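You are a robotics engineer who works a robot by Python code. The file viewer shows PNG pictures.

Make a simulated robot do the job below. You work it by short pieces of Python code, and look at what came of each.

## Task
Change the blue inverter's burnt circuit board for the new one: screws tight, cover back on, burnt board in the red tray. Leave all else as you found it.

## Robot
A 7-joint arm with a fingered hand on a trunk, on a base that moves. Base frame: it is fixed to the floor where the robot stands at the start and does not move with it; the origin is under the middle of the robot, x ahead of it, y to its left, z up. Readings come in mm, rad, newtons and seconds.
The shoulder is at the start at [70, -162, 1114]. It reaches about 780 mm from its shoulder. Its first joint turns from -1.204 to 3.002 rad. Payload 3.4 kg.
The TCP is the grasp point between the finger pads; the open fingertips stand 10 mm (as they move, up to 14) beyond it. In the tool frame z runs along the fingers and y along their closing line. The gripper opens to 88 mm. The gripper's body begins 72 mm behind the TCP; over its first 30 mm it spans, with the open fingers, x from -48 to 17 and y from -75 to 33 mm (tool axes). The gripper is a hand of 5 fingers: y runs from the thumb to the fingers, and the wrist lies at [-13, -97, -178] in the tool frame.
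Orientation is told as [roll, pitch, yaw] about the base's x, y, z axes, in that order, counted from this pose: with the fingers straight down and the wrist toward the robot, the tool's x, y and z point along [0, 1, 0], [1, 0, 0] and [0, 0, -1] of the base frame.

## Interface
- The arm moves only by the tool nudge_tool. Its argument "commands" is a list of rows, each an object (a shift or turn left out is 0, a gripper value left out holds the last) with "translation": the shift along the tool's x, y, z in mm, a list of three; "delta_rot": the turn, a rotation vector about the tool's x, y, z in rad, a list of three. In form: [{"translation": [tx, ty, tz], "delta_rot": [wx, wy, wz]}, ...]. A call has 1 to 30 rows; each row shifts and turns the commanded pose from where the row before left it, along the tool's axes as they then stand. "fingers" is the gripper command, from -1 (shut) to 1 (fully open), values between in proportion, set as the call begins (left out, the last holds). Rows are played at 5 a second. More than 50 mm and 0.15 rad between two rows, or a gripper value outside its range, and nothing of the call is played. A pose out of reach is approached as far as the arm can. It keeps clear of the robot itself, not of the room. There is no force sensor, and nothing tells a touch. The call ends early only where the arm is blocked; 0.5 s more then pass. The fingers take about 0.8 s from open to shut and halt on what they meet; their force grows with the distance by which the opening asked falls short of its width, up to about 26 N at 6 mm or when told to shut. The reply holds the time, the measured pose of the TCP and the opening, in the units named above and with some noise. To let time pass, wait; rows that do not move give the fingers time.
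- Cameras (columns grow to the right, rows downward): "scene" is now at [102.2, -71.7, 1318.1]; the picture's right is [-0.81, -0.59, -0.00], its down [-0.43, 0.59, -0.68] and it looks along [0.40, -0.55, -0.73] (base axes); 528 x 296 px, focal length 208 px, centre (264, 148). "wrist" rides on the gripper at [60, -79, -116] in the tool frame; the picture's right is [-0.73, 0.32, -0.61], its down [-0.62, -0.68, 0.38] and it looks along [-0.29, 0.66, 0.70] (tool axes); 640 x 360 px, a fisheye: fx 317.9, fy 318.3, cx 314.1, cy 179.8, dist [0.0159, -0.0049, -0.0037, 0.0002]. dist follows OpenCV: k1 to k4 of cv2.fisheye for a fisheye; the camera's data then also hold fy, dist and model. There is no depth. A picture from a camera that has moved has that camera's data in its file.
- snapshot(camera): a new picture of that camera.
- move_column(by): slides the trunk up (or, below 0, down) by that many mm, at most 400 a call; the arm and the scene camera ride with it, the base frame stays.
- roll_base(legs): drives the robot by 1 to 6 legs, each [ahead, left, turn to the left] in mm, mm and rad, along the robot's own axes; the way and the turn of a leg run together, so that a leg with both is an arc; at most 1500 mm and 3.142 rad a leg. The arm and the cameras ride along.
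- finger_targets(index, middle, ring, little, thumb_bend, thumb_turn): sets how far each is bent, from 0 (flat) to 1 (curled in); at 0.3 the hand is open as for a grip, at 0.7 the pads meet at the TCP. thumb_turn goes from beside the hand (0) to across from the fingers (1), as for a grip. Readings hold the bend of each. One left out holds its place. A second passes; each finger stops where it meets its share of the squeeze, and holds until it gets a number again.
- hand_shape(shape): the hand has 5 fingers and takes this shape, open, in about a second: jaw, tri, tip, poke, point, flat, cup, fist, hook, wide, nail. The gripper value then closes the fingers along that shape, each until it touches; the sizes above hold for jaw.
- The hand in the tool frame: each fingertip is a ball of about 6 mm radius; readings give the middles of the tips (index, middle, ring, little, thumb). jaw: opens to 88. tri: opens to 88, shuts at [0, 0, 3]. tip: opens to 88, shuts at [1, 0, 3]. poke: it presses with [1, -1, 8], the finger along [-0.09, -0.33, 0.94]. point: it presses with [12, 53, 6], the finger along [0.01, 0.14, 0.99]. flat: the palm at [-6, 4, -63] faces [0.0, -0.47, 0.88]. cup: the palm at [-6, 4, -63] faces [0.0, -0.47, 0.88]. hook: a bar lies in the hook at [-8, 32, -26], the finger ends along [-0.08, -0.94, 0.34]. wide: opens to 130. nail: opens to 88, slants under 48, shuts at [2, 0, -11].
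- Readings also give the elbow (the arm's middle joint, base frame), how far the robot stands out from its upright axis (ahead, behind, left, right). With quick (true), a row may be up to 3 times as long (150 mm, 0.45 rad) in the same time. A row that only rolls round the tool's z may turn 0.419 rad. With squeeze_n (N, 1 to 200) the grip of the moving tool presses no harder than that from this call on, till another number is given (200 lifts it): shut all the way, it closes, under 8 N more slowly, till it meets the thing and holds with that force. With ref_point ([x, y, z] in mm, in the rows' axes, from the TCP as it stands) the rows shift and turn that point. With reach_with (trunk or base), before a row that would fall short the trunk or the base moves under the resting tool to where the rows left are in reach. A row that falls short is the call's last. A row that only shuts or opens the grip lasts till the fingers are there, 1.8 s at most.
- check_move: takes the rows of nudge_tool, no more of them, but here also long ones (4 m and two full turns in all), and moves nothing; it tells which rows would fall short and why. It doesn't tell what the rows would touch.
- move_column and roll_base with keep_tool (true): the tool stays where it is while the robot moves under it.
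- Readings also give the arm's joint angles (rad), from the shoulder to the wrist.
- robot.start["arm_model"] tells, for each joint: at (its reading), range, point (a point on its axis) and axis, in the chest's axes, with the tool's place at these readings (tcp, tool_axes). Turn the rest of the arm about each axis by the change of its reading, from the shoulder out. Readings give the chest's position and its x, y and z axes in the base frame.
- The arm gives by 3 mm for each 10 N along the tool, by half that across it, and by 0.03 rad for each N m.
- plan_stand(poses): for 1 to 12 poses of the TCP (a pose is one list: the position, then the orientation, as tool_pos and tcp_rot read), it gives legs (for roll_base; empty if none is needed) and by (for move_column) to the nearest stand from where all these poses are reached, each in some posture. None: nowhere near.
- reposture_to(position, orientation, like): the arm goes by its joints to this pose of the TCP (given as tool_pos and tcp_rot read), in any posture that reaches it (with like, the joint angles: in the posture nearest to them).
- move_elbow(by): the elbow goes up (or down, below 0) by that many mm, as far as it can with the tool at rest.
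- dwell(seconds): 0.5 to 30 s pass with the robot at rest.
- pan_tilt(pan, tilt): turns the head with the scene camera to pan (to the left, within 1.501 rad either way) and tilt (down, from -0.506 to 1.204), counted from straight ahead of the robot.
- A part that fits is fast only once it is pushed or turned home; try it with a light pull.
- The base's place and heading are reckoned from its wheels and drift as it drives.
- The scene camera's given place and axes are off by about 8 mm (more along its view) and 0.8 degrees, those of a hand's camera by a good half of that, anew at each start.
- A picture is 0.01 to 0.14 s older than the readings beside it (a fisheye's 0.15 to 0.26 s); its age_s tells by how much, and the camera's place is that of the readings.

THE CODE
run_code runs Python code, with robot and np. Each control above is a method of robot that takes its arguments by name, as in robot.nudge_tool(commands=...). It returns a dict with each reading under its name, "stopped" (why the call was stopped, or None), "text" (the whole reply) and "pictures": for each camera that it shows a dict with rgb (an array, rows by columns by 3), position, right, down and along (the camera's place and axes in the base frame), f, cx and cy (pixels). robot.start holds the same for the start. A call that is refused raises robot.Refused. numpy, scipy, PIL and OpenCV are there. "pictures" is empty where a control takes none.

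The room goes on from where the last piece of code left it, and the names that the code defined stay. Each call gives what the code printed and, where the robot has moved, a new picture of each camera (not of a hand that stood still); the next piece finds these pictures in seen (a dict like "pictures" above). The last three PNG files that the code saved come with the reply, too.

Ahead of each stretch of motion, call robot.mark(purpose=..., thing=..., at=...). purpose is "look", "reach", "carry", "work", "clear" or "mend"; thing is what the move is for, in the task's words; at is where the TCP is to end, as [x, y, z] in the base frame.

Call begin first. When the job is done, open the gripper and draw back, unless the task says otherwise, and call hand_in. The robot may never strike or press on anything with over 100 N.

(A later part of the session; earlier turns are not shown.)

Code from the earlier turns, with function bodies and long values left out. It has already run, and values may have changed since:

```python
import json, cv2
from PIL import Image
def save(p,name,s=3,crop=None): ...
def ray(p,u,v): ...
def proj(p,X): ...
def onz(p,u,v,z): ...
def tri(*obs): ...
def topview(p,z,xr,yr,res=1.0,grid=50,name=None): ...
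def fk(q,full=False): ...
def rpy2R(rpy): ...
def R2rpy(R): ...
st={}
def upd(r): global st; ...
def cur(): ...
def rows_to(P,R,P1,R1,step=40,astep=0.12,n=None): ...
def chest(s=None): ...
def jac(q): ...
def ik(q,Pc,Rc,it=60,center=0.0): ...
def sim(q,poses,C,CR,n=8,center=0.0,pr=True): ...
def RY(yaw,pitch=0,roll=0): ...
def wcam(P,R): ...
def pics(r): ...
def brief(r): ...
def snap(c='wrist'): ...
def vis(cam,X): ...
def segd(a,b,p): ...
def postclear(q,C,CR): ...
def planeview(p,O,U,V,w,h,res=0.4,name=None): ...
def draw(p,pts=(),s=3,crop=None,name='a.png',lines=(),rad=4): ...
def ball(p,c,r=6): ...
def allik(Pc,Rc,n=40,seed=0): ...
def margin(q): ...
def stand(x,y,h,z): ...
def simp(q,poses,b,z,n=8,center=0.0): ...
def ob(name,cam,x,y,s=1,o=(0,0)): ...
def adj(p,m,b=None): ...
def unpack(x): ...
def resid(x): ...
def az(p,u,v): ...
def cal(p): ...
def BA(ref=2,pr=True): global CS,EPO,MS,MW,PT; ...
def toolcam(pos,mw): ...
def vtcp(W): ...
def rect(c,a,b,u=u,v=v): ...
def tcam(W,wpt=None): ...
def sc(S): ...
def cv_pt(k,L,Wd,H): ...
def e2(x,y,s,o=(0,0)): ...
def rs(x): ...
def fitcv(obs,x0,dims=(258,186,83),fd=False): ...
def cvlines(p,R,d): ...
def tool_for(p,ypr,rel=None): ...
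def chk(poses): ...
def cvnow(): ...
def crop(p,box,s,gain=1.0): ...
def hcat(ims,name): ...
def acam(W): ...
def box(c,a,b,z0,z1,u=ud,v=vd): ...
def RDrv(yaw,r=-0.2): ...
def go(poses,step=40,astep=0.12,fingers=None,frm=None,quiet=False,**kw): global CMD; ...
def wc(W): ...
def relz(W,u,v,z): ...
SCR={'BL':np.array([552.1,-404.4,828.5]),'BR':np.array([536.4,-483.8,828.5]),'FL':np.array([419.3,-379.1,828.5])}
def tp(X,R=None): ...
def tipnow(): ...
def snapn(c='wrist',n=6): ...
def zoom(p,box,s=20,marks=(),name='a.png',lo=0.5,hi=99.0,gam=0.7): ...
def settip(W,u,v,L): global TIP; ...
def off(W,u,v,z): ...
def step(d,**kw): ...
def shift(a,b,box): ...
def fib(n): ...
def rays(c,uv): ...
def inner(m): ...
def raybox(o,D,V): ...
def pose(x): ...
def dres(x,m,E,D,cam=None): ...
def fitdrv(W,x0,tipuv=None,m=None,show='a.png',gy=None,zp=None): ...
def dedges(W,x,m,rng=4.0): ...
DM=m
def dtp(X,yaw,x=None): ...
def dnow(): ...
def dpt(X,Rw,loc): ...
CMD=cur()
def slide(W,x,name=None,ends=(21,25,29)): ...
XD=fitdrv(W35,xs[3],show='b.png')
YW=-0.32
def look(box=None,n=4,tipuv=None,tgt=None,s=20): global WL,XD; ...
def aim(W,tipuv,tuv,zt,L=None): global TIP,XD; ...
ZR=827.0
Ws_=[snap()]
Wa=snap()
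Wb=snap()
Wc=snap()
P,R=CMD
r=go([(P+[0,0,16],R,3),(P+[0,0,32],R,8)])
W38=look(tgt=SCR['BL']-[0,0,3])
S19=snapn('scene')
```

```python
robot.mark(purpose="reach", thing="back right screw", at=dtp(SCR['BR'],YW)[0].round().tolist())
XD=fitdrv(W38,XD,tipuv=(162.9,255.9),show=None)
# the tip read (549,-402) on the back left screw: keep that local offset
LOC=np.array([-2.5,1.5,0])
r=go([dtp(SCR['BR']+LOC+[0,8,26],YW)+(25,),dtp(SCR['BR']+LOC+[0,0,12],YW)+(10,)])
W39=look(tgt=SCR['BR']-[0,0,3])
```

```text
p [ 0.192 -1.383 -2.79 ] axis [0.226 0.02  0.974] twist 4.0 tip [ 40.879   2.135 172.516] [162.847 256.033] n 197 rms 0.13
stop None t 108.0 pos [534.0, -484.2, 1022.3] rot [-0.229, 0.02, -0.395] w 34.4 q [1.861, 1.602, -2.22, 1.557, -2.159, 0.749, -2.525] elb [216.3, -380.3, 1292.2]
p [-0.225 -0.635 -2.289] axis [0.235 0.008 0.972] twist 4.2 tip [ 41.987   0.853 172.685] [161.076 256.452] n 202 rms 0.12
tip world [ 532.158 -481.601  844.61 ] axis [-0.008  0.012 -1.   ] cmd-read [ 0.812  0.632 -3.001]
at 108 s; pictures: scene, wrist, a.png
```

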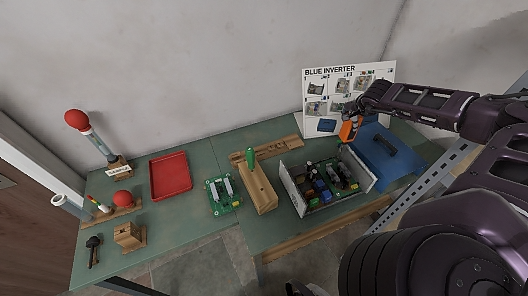

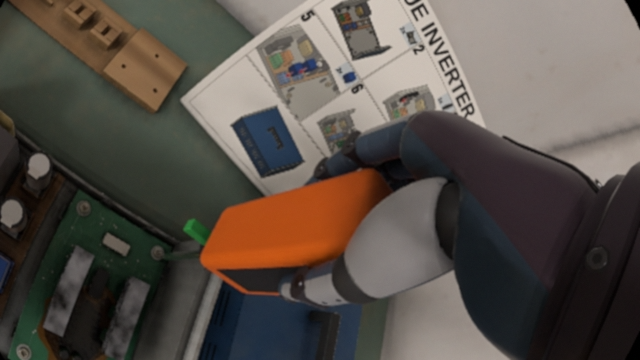

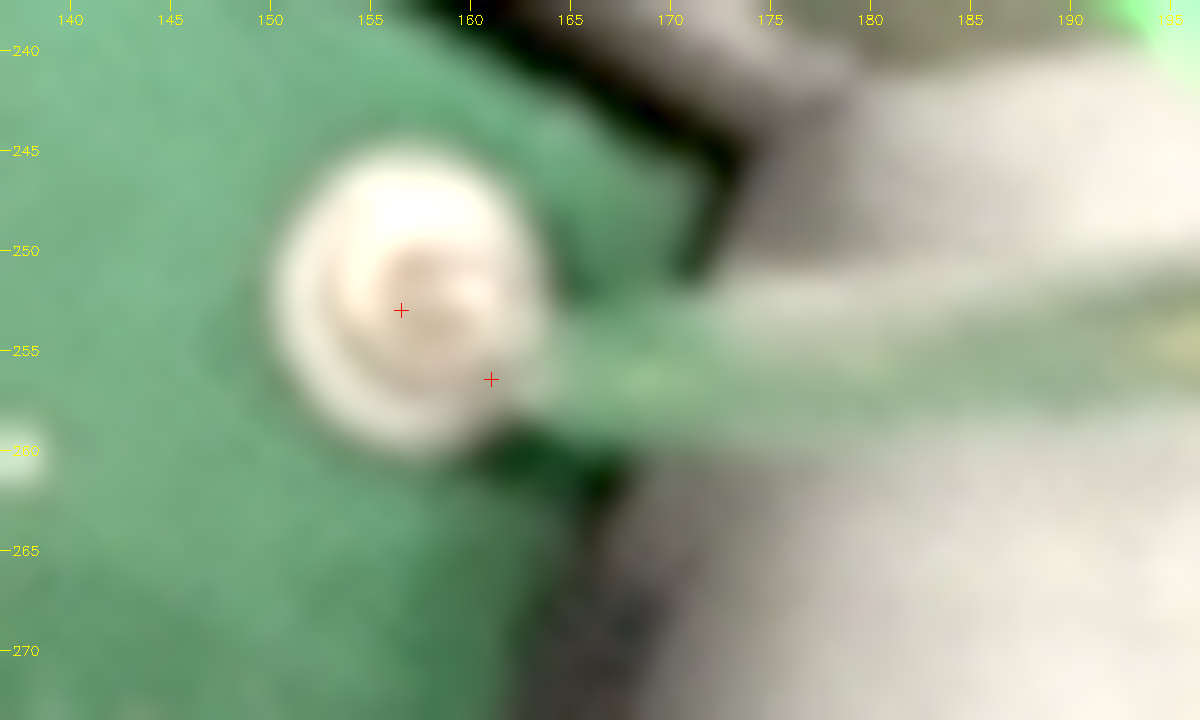

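```python
def fuse(W):
    P,R=W['tcp']; Pc=W['position']-R@np.array([60,-78,-115.3])
    print('read',P,'cam',Pc,'cmd',CMD[0]); W=dict(W); W['tcp']=((P+Pc+CMD[0])/3,R); return W
e=aim(fuse(W39),(162.9,256.4),(157.0,252.6),ZR)
robot.mark(purpose="work", thing="back right screw", at=(CMD[0]+[e[0],e[1],e[2]+3]).round().tolist())
r=step([e[0],e[1],e[2]+3+4.5],step=5)
W40=look(tgt=SCR['BR']-[0,0,3])
```

```text
read [ 534.  -484.2 1022.3] cam [ 533.8   -484.942 1021.09 ] cmd [ 534.812 -483.568 1019.299]
p [ 0.172 -1.243 -2.701] axis [0.226 0.018 0.974] twist 3.8 tip [ 40.905   2.02  172.6  ] [162.738 256.133] n 198 rms 0.14
L 177.4 offset [  3.922   0.425 -16.512]
stop None t 108.7 pos [537.3, -484.0, 1012.4] rot [-0.228, 0.025, -0.394] w 34.4 q [1.833, 1.569, -2.241, 1.529, -2.166, 0.707, -2.485] elb [223.7, -379.8, 1294.7]
p [-0.235 -0.624 -2.298] axis [0.235 0.008 0.972] twist 4.1 tip [ 42.08    0.865 172.651] [161.007 256.373] n 203 rms 0.13
tip world [ 534.752 -480.81   834.739] axis [-0.012  0.015 -1.   ] cmd-read [ 1.434  0.857 -2.113]
at 109 s; pictures: scene, wrist, a.png
```

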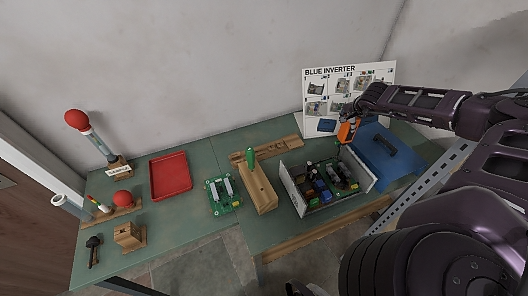

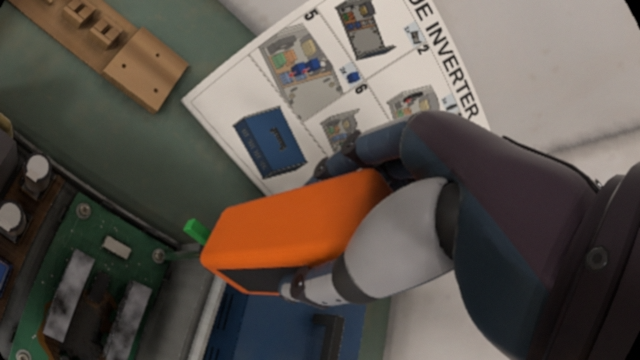

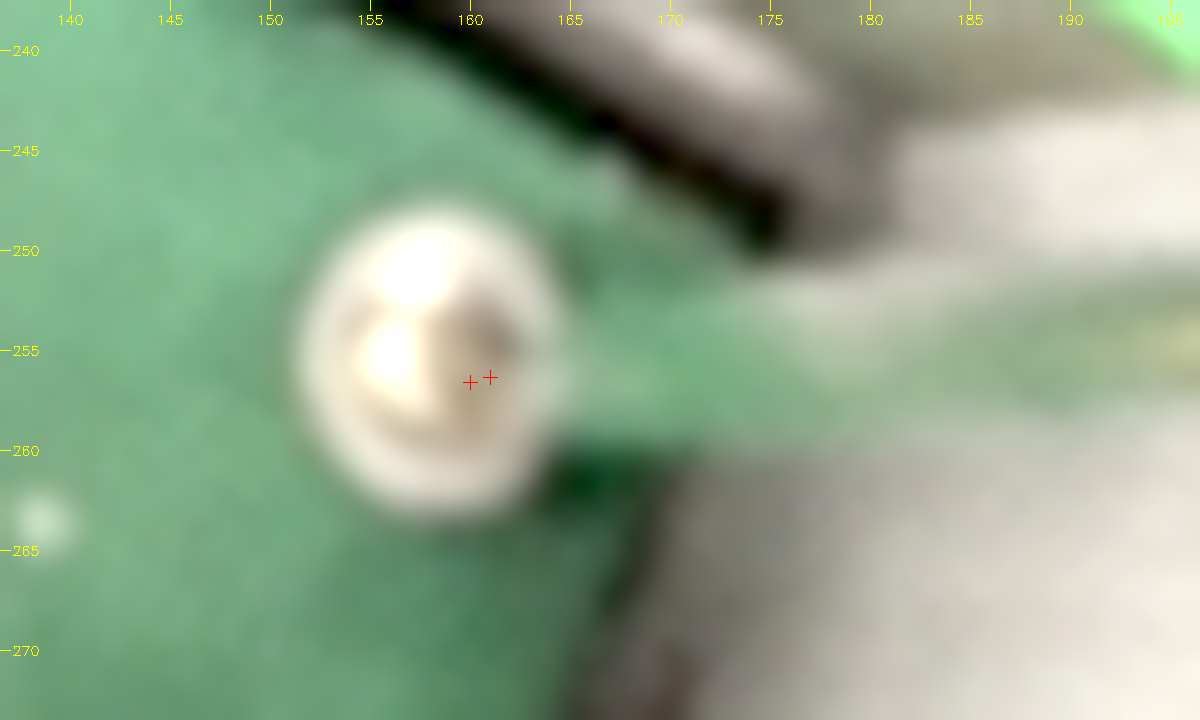

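```python
e=aim(fuse(W40),(162.9,256.3),(158.3,255.5),ZR)
def press(e,over=6.0,hold=6,rise=3.0,nrise=10,hold2=4,head=3.0):
    """centre, go down to the head, press 'over' mm, hold, then follow the screw by 'rise' mm"""
    global CMD
    P,R=CMD; gap=-(e[2]+head)
    pts=[P+[e[0],e[1],-max(gap-2.5,0)],P+[e[0],e[1],-gap],P+[e[0],e[1],-gap-over/2],P+[e[0],e[1],-gap-over]]
    pts+=[pts[-1]]*hold; b=pts[-1]; pts+=[b+[0,0,rise*(i+1)/nrise] for i in range(nrise)]; pts+=[pts[-1]]*hold2
    rows=[]; a=P
    for p in pts: rows.append({'translation':(R.T@(p-a)).tolist()}); a=p
    r=upd(robot.nudge_tool(commands=rows)); CMD=(a,R); brief(r); print('cmd',a,'contact z',P[2]-gap,r['fingertips'])
    if r['stopped']: print(r['text'])
    return r
r=press(e)
Wa=snap(); x_=fitdrv(Wa,XD,show=None); print(Wa['position']-W40['position'])
hcat([zoom(W,(148,240,188,272),16,[],None) for W in (W40,Wa)],'a.png')
```

```text
read [ 537.3 -484.  1012.4] cam [ 538.28  -484.12  1011.627] cmd [ 538.734 -483.143 1010.287]
p [ 0.189 -1.285 -2.779] axis [0.227 0.019 0.974] twist 3.8 tip [ 40.961   2.083 172.511] [162.745 256.024] n 199 rms 0.14
L 177.3 offset [ 0.332  1.934 -7.137]
stop None t 113.6 pos [540.0, -481.1, 1009.9] rot [-0.23, 0.018, -0.395] w 34.4 q [1.815, 1.555, -2.243, 1.518, -2.173, 0.689, -2.466] elb [228.0, -380.8, 1295.3]
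cmd [ 539.066 -481.209 1003.15 ] contact z 1006.1499048454491 [[8.8, 26.0, 2.9], [-10.4, 28.1, 2.3], [-23.3, 43.9, 0.1], [-35.7, 41.7, -13.1], [-4.0, -21.8, 4.7]]
p [-1.045 -0.599 -3.126] axis [ 0.223 -0.007  0.975] twist 5.5 tip [ 39.128  -1.826 172.33 ] [162.151 260.638] n 197 rms 0.14
[ 0.1  3.5 -3.2]
at 114 s; pictures: scene, wrist, a.png
```

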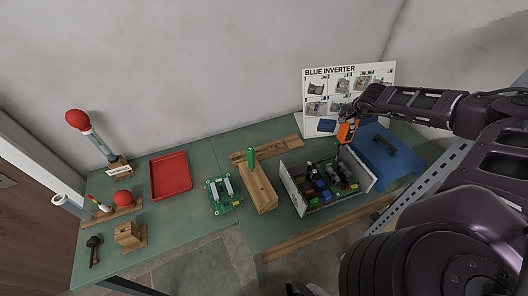

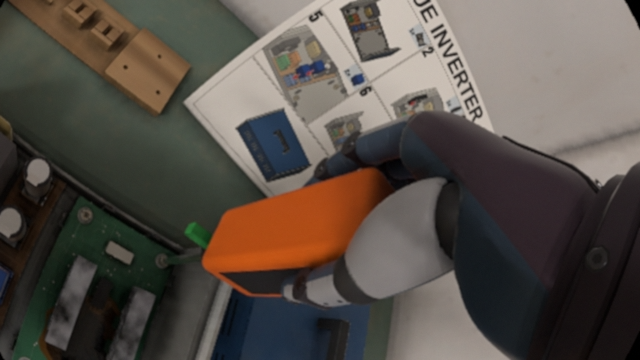

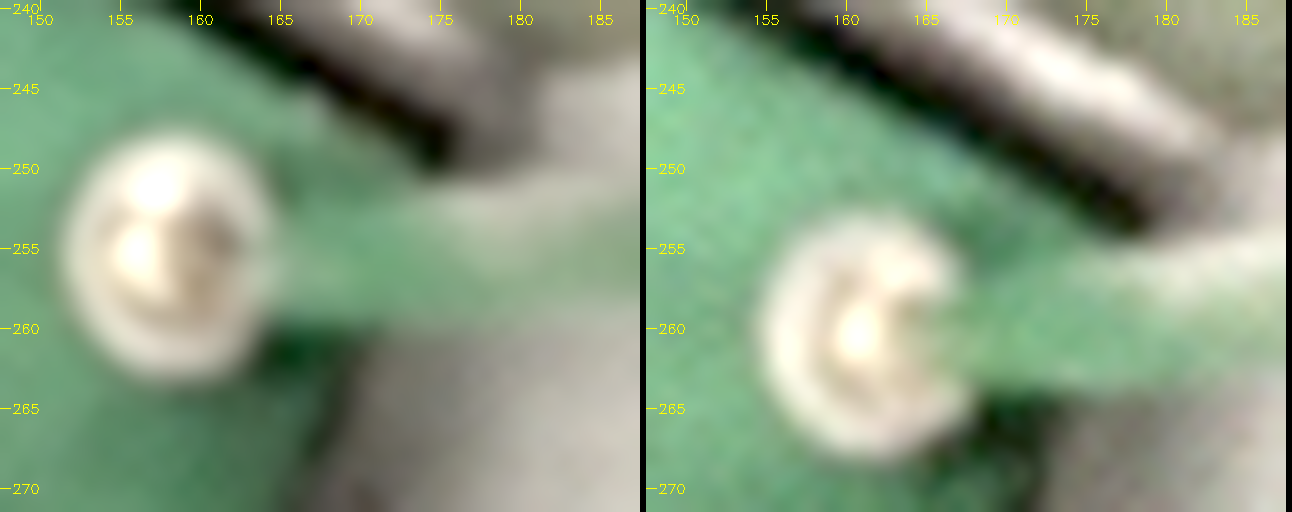

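```python
P,R=CMD
r=go([(P+[0,0,14],R,2),(P+[0,0,32],R,8)]); print(r['fingertips'])
W41=look(tgt=SCR['BR']-[0,0,3])
```

```text
stop None t 119.3 pos [538.2, -485.0, 1036.4] rot [-0.228, 0.021, -0.396] w 34.4 q [1.861, 1.604, -2.164, 1.56, -2.131, 0.798, -2.566] elb [216.5, -378.8, 1293.5]
[[8.8, 26.0, 2.9], [-10.4, 28.1, 2.3], [-23.3, 43.9, 0.1], [-35.7, 41.7, -13.1], [-3.4, -22.4, 5.0]]
p [-0.61  -0.47  -2.113] axis [ 0.233 -0.001  0.972] twist 4.8 tip [ 41.351  -0.587 172.928] [160.752 258.184] n 200 rms 0.14
tip world [ 534.674 -482.232  858.652] axis [-0.017  0.015 -1.   ] cmd-read [ 0.866  3.791 -1.25 ]
at 119 s; pictures: scene, wrist, a.png
```

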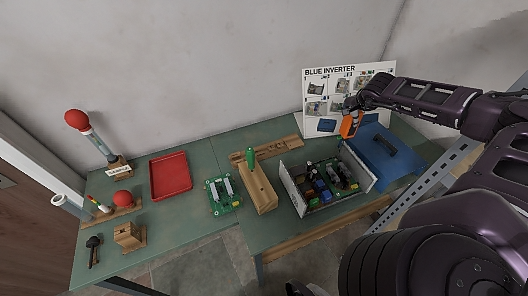

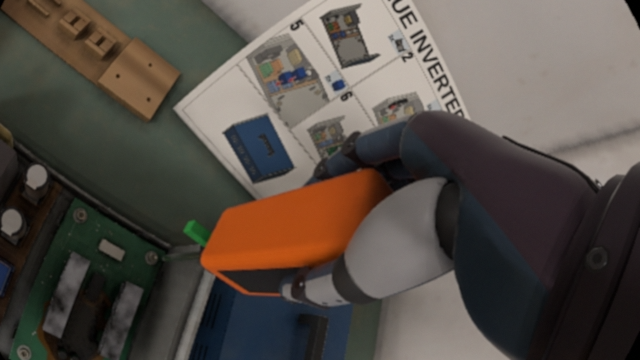

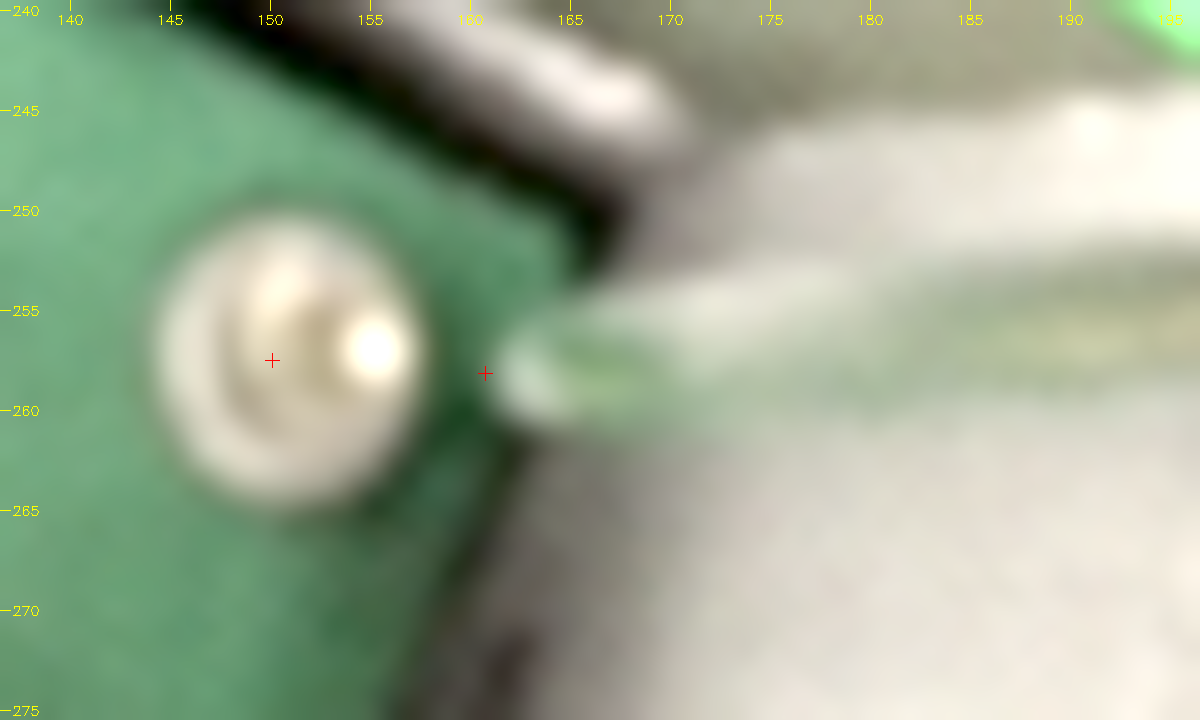

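```python
robot.mark(purpose="reach", thing="front left screw", at=dtp(SCR['FL'],YW)[0].round().tolist())
XD=fitdrv(W41,XD,tipuv=(162.9,258.3),show=None)
r=go([dtp([530,-476,882],YW)+(25,),dtp([425,-382,882],YW)+(30,),dtp(SCR['FL']+[-1,1,13],YW)+(14,)])
W42=look(tgt=SCR['FL']-[0,0,3])
```

```text
p [-0.126 -1.259 -2.722] axis [0.224 0.012 0.975] twist 4.3 tip [ 40.167   0.811 172.697] [162.672 257.698] n 198 rms 0.15
stop None t 122.3 pos [418.6, -379.8, 1022.4] rot [-0.22, 0.013, -0.402] w 34.4 q [1.812, 2.018, -2.15, 2.236, -2.517, 1.04, -2.288] elb [91.2, -362.8, 1265.9]
p [-0.469 -0.607 -2.025] axis [0.233 0.002 0.973] twist 4.7 tip [ 41.402  -0.198 173.037] [160.91  257.829] n 201 rms 0.15
tip world [ 417.323 -376.386  844.516] axis [-0.004  0.018 -1.   ] cmd-read [ 0.641  0.773 -2.096]
at 122 s; pictures: scene, wrist, a.png
```

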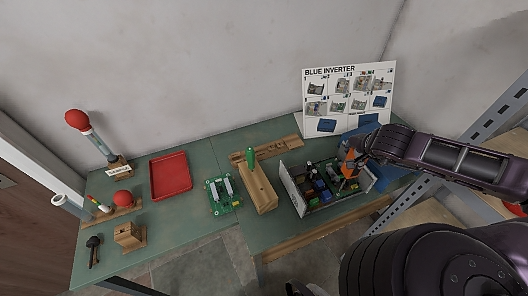

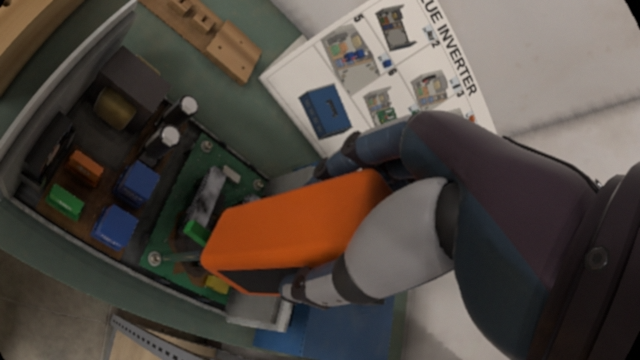

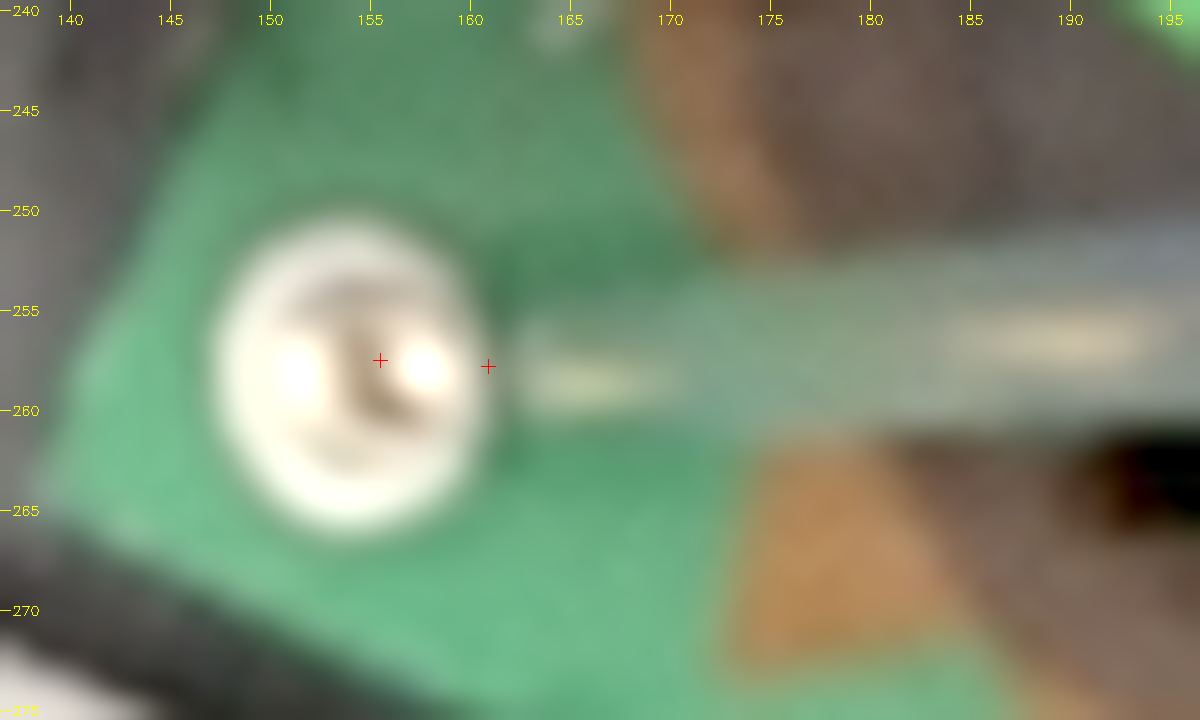

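```python
e=aim(fuse(W42),(163.2,257.9),(153.9,258.5),ZR)
robot.mark(purpose="work", thing="front left screw", at=(CMD[0]+[e[0],e[1],e[2]+3]).round().tolist())
r=step([e[0],e[1],e[2]+3+4.5],step=5)
W43=look(tgt=SCR['FL']-[0,0,3])
```

```text
read [ 418.6 -379.8 1022.4] cam [ 420.032 -382.252 1020.367] cmd [ 419.241 -379.027 1020.304]
p [ 0.045 -1.461 -2.706] axis [0.222 0.015 0.975] twist 4.2 tip [ 40.081   1.313 172.763] [163.026 257.328] n 199 rms 0.16
L 177.4 offset [ -0.915   2.859 -16.675]
stop None t 123.1 pos [418.7, -378.1, 1011.5] rot [-0.22, 0.013, -0.402] w 34.4 q [1.81, 2.011, -2.189, 2.232, -2.557, 1.023, -2.253] elb [93.1, -359.1, 1262.8]
p [-0.444 -0.682 -2.14 ] axis [0.232 0.003 0.973] twist 4.7 tip [ 41.389  -0.144 172.931] [160.975 257.77 ] n 202 rms 0.13
tip world [ 417.478 -374.698  833.722] axis [-0.004  0.017 -1.   ] cmd-read [-0.374  1.932 -0.371]
at 123 s; pictures: scene, wrist, a.png
```

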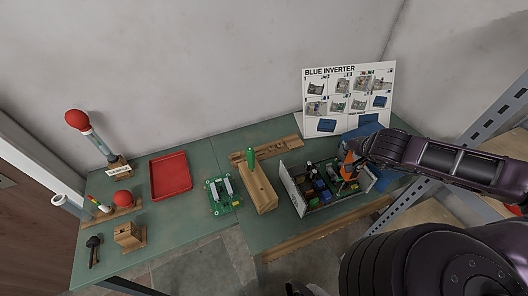

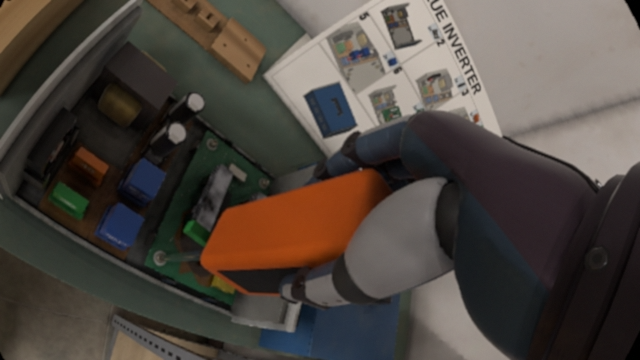

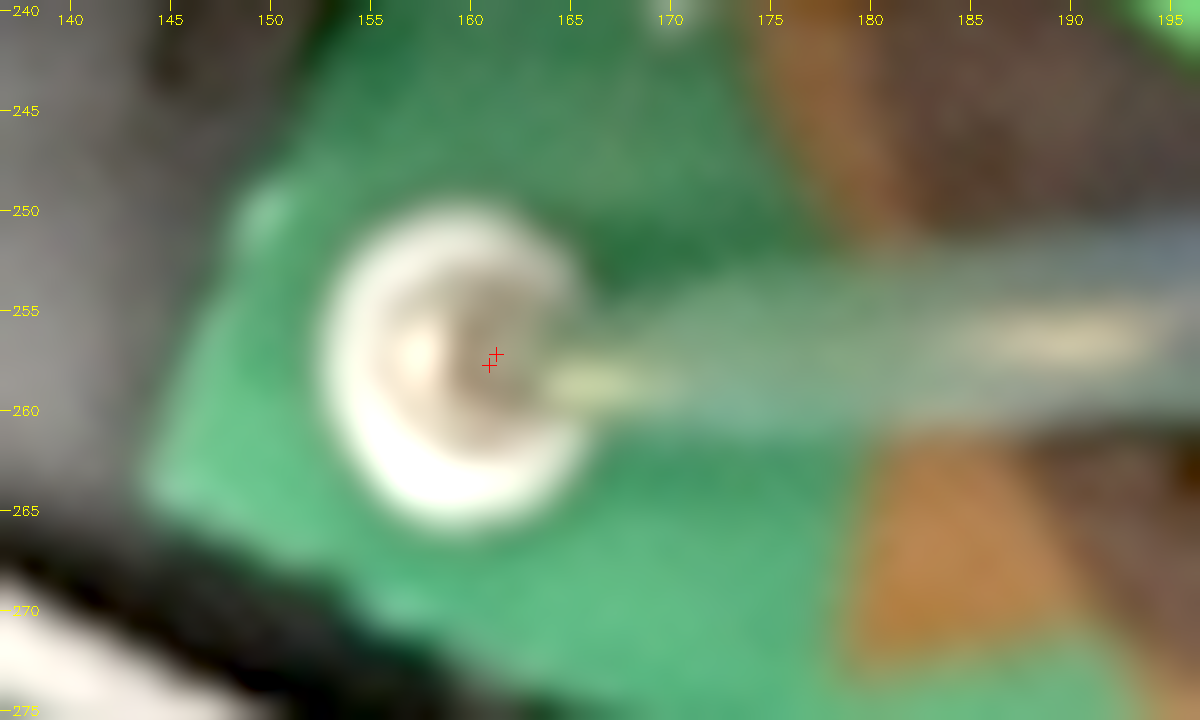

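```python
import inspect
robot.mark(purpose="work", thing="front-left screw of the burnt board", at=[419,-379,1002])
e=aim(fuse(W43),(163.2,257.9),(159.8,257.8),ZR); r=press(e)
W44=look()
```

```text
read [ 418.7 -378.1 1011.5] cam [ 418.732 -378.752 1012.967] cmd [ 418.326 -376.168 1011.129]
p [ 0.054 -1.475 -2.749] axis [0.223 0.015 0.975] twist 4.3 tip [ 40.141   1.282 172.709] [162.967 257.305] n 200 rms 0.15
L 177.3 offset [ 0.173  0.472 -7.556]
stop None t 128.0 pos [419.0, -376.1, 1009.2] rot [-0.219, 0.008, -0.4] w 34.6 q [1.806, 2.0, -2.203, 2.225, -2.574, 1.009, -2.234] elb [94.6, -363.3, 1261.7]
cmd [ 418.499 -375.696 1003.573] contact z 1006.5730511426656 [[8.8, 26.0, 2.9], [-10.4, 28.1, 2.3], [-23.3, 43.9, 0.1], [-35.7, 41.7, -13.1], [-3.7, -21.9, 4.3]]
p [-1.041 -0.672 -2.993] axis [ 0.226 -0.005  0.974] twist 5.5 tip [ 39.64   -1.535 172.348] [161.858 260.046] n 198 rms 0.12
tip world [ 416.769 -373.8    832.375] axis [-0.008  0.013 -1.   ] cmd-read [-0.501  0.404 -5.627]
at 129 s; pictures: scene, wrist, a.png
```

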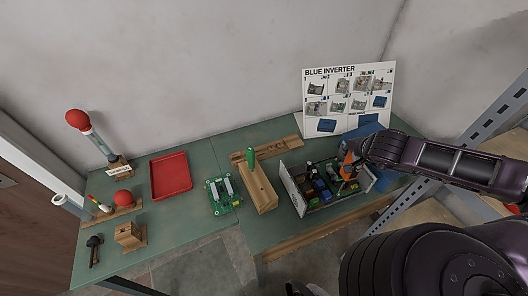

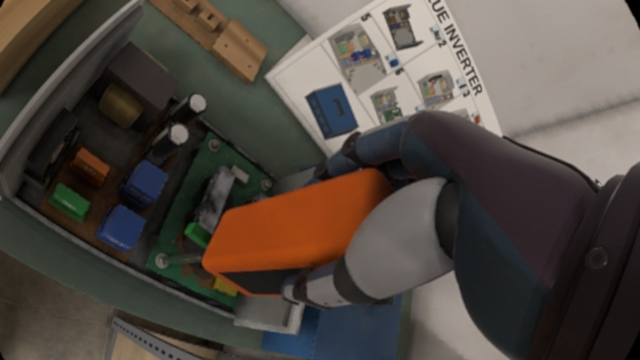

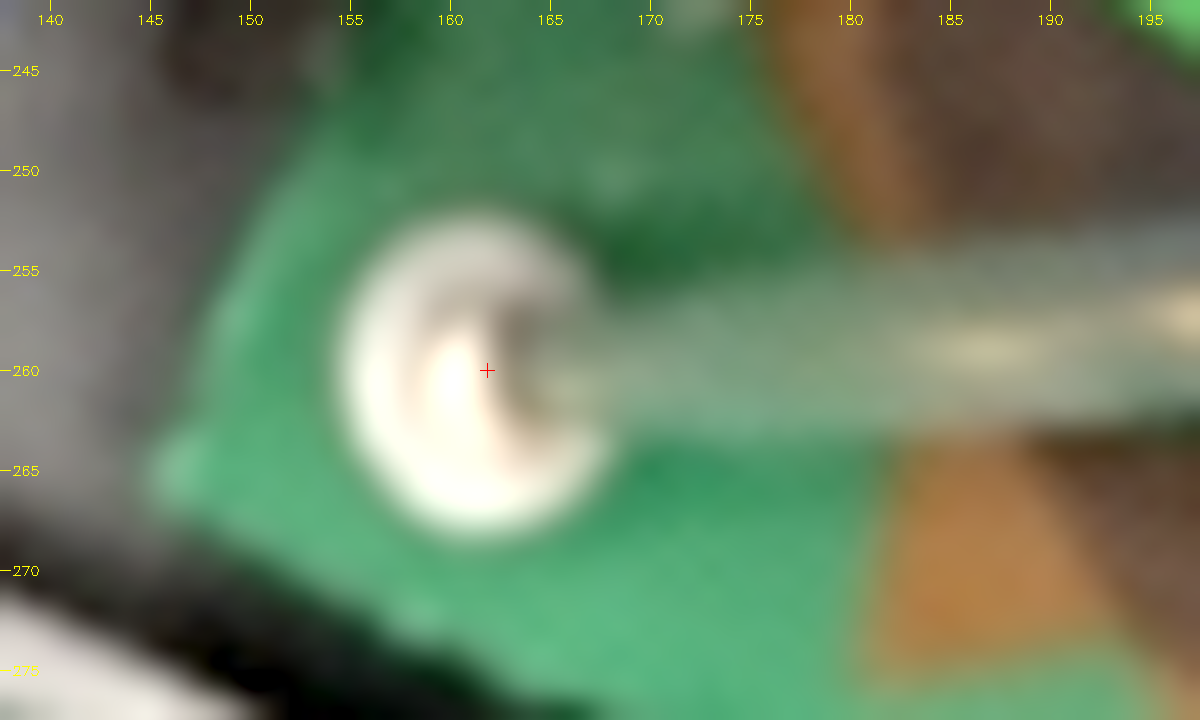

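```python
robot.mark(purpose="clear", thing="power driver off the front-left screw", at=[418,-376,1036])
P,R=CMD
r=go([(P+[0,0,14],R,2),(P+[0,0,32],R,6)])
W45=look(box=(130,235,190,280),tgt=[419.3,-379.1,827])
```

```text
stop None t 132.0 pos [418.4, -377.9, 1037.0] rot [-0.219, 0.012, -0.403] w 34.7 q [1.789, 2.026, -2.072, 2.274, -2.468, 1.086, -2.307] elb [90.3, -360.1, 1267.2]
p [-0.63  -0.541 -2.028] axis [ 0.231 -0.001  0.973] twist 4.9 tip [ 40.975  -0.736 173.098] [160.964 258.596] n 201 rms 0.14
tip world [ 416.697 -374.576  859.156] axis [-0.006  0.018 -1.   ] cmd-read [ 0.099  2.204 -1.427]
at 132 s; pictures: scene, wrist, a.png
```

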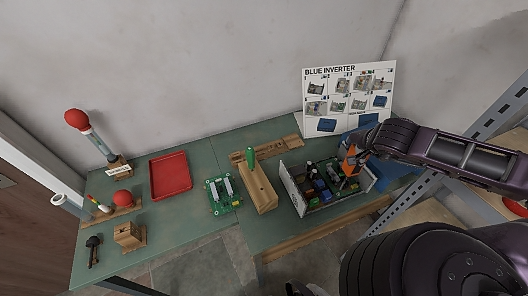

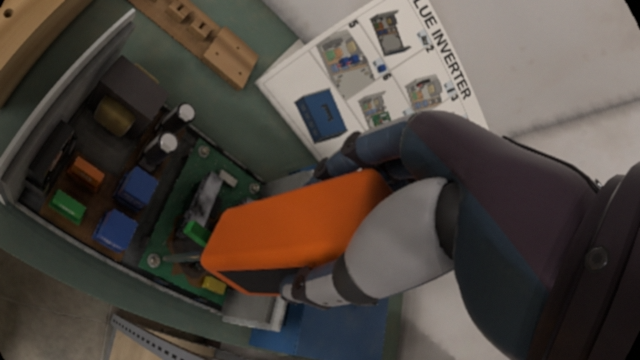

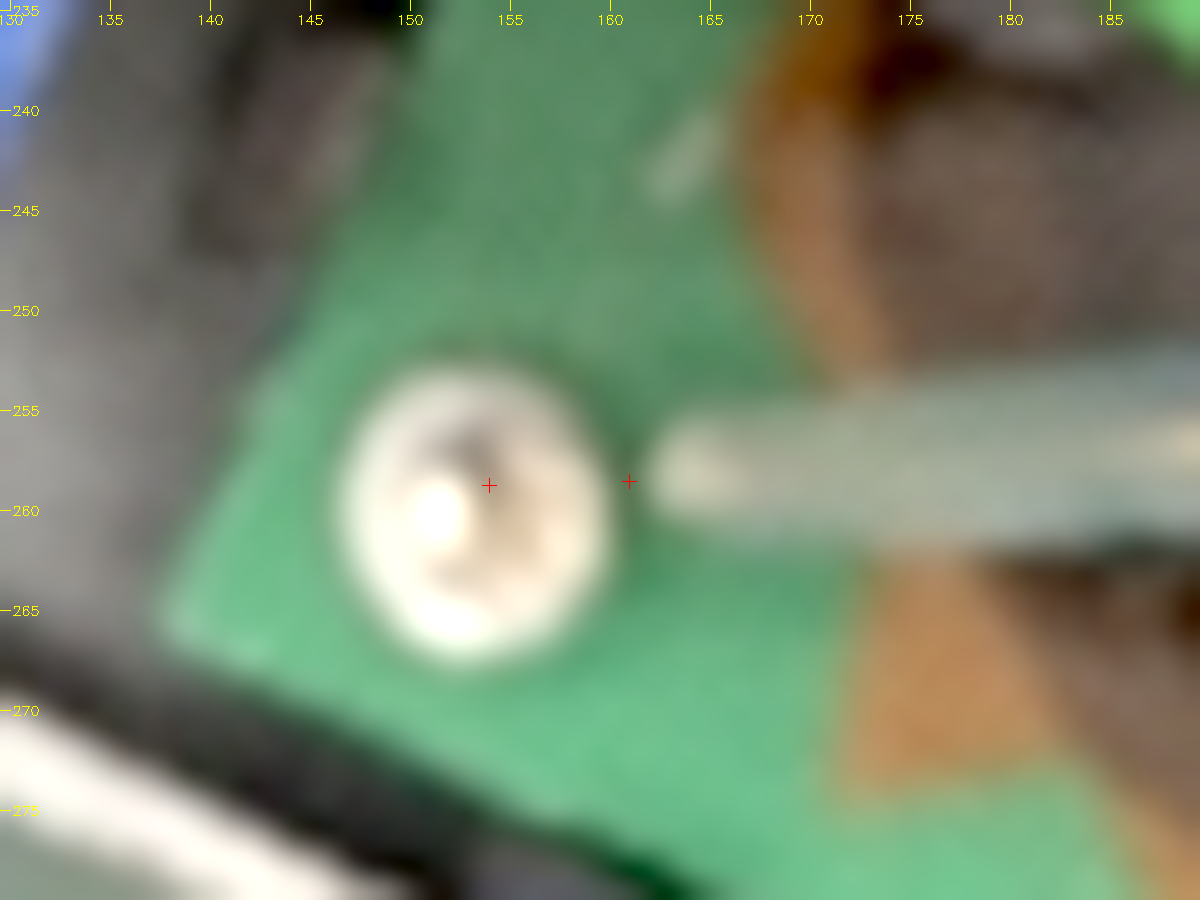

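```python
names=sorted([k for k in globals() if k[0]=='W' and k[1:].isdigit()],key=lambda s:int(s[1:]))
for k in names:
    W=globals()[k]
    if isinstance(W,dict) and 'tcp' in W: print(k,W['tcp'][0],np.round(R2rpy(W['tcp'][1]),2),W.get('t'))
print(DM)
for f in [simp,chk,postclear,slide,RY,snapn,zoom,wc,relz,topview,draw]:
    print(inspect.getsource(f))
print(st['text'])
```

```text
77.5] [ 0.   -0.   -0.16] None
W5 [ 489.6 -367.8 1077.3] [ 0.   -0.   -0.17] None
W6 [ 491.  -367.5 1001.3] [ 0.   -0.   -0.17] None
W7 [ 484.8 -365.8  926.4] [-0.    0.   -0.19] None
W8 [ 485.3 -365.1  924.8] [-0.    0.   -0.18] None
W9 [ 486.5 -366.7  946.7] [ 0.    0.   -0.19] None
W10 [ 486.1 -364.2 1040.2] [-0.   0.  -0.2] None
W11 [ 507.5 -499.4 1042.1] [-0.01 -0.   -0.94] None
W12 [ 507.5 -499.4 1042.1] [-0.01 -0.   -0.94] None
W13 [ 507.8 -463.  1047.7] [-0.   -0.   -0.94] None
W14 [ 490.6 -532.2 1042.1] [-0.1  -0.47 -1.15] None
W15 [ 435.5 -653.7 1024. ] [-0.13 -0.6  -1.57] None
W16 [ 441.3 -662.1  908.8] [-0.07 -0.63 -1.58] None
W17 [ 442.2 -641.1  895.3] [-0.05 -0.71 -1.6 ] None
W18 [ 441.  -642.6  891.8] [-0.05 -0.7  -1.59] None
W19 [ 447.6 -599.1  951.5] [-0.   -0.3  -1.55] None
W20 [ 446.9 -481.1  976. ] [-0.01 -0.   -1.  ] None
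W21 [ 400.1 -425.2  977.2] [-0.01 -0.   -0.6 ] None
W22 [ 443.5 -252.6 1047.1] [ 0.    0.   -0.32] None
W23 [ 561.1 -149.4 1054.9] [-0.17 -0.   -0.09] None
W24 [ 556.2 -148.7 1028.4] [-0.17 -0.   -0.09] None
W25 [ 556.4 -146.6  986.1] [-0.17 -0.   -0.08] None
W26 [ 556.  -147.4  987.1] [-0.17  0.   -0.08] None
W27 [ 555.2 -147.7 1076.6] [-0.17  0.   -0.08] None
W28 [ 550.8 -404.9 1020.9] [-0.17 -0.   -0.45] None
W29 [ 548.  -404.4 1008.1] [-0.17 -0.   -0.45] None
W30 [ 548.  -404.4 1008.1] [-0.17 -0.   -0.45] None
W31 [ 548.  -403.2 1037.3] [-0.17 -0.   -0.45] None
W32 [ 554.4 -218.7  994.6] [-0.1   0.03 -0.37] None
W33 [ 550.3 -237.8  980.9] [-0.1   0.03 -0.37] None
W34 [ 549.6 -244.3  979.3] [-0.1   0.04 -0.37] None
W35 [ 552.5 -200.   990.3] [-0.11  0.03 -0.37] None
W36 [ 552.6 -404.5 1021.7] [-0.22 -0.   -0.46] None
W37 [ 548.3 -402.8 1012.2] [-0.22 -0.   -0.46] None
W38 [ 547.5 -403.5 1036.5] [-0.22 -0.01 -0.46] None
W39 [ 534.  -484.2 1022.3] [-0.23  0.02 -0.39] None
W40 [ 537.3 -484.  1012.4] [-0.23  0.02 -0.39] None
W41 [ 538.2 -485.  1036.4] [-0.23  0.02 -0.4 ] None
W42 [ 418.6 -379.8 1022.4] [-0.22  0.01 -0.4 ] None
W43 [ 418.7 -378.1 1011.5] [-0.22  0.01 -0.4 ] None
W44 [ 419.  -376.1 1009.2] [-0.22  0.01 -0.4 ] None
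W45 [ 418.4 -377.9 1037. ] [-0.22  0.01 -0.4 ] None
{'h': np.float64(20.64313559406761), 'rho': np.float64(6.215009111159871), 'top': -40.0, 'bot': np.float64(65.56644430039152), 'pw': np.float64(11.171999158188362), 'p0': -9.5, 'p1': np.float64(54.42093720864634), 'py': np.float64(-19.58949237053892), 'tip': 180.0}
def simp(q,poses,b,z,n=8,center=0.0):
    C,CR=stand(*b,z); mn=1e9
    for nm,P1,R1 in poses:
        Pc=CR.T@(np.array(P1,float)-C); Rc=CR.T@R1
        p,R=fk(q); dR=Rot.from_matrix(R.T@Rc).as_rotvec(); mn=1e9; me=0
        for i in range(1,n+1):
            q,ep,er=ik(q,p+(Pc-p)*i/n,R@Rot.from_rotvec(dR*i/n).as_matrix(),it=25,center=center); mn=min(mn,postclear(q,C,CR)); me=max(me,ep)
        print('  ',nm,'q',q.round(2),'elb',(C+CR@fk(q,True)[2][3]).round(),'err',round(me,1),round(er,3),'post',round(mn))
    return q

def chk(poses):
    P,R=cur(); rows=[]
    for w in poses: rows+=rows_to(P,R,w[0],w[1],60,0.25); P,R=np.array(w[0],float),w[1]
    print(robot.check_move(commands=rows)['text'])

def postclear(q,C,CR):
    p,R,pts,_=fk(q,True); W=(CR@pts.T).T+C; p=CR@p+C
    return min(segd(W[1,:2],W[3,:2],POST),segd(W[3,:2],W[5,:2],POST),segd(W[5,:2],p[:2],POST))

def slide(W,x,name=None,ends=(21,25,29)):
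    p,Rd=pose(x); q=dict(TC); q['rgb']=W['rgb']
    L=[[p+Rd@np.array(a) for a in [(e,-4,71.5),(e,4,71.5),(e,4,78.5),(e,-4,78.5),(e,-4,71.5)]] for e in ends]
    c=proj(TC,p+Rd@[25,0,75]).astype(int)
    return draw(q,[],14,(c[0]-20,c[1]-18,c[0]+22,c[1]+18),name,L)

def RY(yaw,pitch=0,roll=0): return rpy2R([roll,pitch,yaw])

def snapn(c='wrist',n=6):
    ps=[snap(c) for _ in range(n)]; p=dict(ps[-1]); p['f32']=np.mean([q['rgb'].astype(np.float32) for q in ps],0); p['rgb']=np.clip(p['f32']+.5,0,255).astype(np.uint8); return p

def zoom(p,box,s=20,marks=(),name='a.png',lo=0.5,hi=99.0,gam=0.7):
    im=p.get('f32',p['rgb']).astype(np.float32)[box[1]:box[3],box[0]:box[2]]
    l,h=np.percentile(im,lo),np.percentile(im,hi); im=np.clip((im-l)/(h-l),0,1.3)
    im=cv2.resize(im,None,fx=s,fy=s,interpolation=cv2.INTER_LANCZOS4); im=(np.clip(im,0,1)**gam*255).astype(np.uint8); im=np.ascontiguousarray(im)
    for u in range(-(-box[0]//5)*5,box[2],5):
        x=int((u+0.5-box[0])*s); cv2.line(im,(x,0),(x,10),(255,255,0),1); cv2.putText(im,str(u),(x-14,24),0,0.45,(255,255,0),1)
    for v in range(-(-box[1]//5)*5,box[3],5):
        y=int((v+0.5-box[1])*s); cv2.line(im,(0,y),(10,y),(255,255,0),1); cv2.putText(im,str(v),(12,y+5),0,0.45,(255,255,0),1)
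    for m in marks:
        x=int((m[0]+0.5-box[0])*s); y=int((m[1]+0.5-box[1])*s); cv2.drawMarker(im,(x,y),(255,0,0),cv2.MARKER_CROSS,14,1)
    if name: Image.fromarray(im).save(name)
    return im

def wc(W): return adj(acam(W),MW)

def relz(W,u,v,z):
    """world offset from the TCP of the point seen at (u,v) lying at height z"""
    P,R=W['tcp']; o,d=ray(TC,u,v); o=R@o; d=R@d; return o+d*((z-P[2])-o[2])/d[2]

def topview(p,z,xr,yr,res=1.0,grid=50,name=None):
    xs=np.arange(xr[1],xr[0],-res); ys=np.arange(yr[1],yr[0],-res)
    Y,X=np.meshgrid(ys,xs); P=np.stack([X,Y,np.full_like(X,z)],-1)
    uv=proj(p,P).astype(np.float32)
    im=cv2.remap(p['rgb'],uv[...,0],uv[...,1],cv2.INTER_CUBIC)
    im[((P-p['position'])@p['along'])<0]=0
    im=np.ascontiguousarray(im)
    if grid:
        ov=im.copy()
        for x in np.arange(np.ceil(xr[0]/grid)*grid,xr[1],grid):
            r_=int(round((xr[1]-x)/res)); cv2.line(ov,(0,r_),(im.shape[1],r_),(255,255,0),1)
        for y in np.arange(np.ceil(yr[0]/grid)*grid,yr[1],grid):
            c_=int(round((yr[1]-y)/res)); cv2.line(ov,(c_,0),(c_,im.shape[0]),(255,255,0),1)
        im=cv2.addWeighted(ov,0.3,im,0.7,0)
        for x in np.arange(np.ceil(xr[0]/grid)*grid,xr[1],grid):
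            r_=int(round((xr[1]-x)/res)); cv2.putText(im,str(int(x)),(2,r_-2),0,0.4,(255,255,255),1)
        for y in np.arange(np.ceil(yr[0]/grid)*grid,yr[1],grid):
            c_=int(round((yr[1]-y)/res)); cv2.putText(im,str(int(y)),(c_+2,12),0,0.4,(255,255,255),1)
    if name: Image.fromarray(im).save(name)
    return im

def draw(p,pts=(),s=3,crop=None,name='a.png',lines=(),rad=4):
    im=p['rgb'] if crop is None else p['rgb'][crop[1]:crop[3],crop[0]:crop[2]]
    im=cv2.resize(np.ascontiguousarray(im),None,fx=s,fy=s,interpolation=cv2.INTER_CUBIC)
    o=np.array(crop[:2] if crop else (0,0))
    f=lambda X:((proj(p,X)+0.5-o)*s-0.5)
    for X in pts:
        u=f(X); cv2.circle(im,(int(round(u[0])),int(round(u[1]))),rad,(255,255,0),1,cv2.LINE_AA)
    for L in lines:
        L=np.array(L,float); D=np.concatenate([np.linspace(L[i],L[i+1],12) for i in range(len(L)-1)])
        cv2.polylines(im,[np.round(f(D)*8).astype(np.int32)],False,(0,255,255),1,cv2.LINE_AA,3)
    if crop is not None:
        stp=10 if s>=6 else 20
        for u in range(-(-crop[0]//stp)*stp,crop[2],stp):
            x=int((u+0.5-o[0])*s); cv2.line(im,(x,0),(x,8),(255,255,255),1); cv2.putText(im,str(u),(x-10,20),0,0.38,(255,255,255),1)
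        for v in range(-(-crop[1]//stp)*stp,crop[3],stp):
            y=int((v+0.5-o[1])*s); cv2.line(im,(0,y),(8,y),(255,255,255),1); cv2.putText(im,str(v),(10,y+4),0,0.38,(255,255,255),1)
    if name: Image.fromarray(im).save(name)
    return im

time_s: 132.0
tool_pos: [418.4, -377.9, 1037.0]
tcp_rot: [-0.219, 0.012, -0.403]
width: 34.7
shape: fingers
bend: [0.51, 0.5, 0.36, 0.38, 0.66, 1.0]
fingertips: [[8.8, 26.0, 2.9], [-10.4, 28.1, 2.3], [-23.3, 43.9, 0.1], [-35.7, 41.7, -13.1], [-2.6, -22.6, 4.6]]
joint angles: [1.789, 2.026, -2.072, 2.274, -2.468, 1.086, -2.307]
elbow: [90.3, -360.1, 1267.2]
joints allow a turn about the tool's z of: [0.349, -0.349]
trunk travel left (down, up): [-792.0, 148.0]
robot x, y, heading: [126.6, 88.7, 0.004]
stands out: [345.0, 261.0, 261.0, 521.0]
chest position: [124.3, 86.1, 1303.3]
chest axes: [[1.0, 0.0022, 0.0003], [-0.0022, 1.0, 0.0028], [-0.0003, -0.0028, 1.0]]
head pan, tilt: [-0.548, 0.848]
at 132 s; pictures: none, as the robot has not moved
```

```python
ims=[]
for k,tg in [('W28','BL'),('W29','BL'),('W36','BL'),('W37','BL'),('W38','BL'),('W39','BR'),('W40','BR'),('W41','BR'),('W42','FL'),('W43','FL'),('W44','FL'),('W45','FL')]:
    W=globals()[k]
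    import io,contextlib
    with contextlib.redirect_stdout(io.StringIO()):
        x=fitdrv(W,XD,show=None); x=fitdrv(W,x,show=None)
    p,Rd=pose(x); P,R=W['tcp']; tip=P+R@(p+Rd@[0,0,180])
    print(k,tg,'p',p,'tip',tip,'axis',(R@Rd)[:,2])
    c=proj(wc(W),SCR[tg]-[0,0,3]).round().astype(int)
    im=zoom(W,(c[0]-14,c[1]-14,c[0]+18,c[1]+14),12,(),None,gam=1.0,hi=99.9); cv2.putText(im,k+tg,(200,320),0,0.8,(255,0,0),2); ims.append(im)
Image.fromarray(np.vstack([np.hstack(ims[i:i+4]) for i in (0,4,8)])).save('a.png')
```

```text
W28 BL p [ 0.464 -1.156 -2.161] tip [ 552.698 -404.366  842.967] axis [ 0.014 -0.004 -1.   ]
W29 BL p [ 0.198 -1.304 -2.683] tip [ 551.206 -401.509  830.763] axis [ 0.023  0.01  -1.   ]
W36 BL p [-0.587 -0.279 -1.897] tip [ 554.189 -400.672  843.73 ] axis [ 0.011  0.021 -1.   ]
W37 BL p [-0.538 -0.385 -2.018] tip [ 550.23  -399.094  834.337] axis [ 0.013  0.02  -1.   ]
W38 BL p [-0.381 -0.368 -1.991] tip [ 550.355 -401.296  858.562] axis [ 0.018  0.011 -1.   ]
W39 BR p [-0.223 -0.636 -2.291] tip [ 532.155 -481.605  844.612] axis [-0.008  0.012 -1.   ]
W40 BR p [-0.238 -0.62  -2.296] tip [ 534.746 -480.803  834.739] axis [-0.012  0.015 -1.   ]
W41 BR p [-0.605 -0.471 -2.108] tip [ 534.671 -482.25   858.647] axis [-0.017  0.015 -1.   ]
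W42 FL p [-0.468 -0.607 -2.024] tip [ 417.323 -376.385  844.515] axis [-0.004  0.018 -1.   ]
W43 FL p [-0.444 -0.679 -2.13 ] tip [ 417.475 -374.71   833.712] axis [-0.004  0.017 -1.   ]
W44 FL p [-1.041 -0.673 -2.993] tip [ 416.77  -373.805  832.374] axis [-0.008  0.013 -1.   ]
W45 FL p [-0.627 -0.546 -2.033] tip [ 416.702 -374.579  859.161] axis [-0.006  0.018 -1.   ]
at 132 s; pictures: a.png
```

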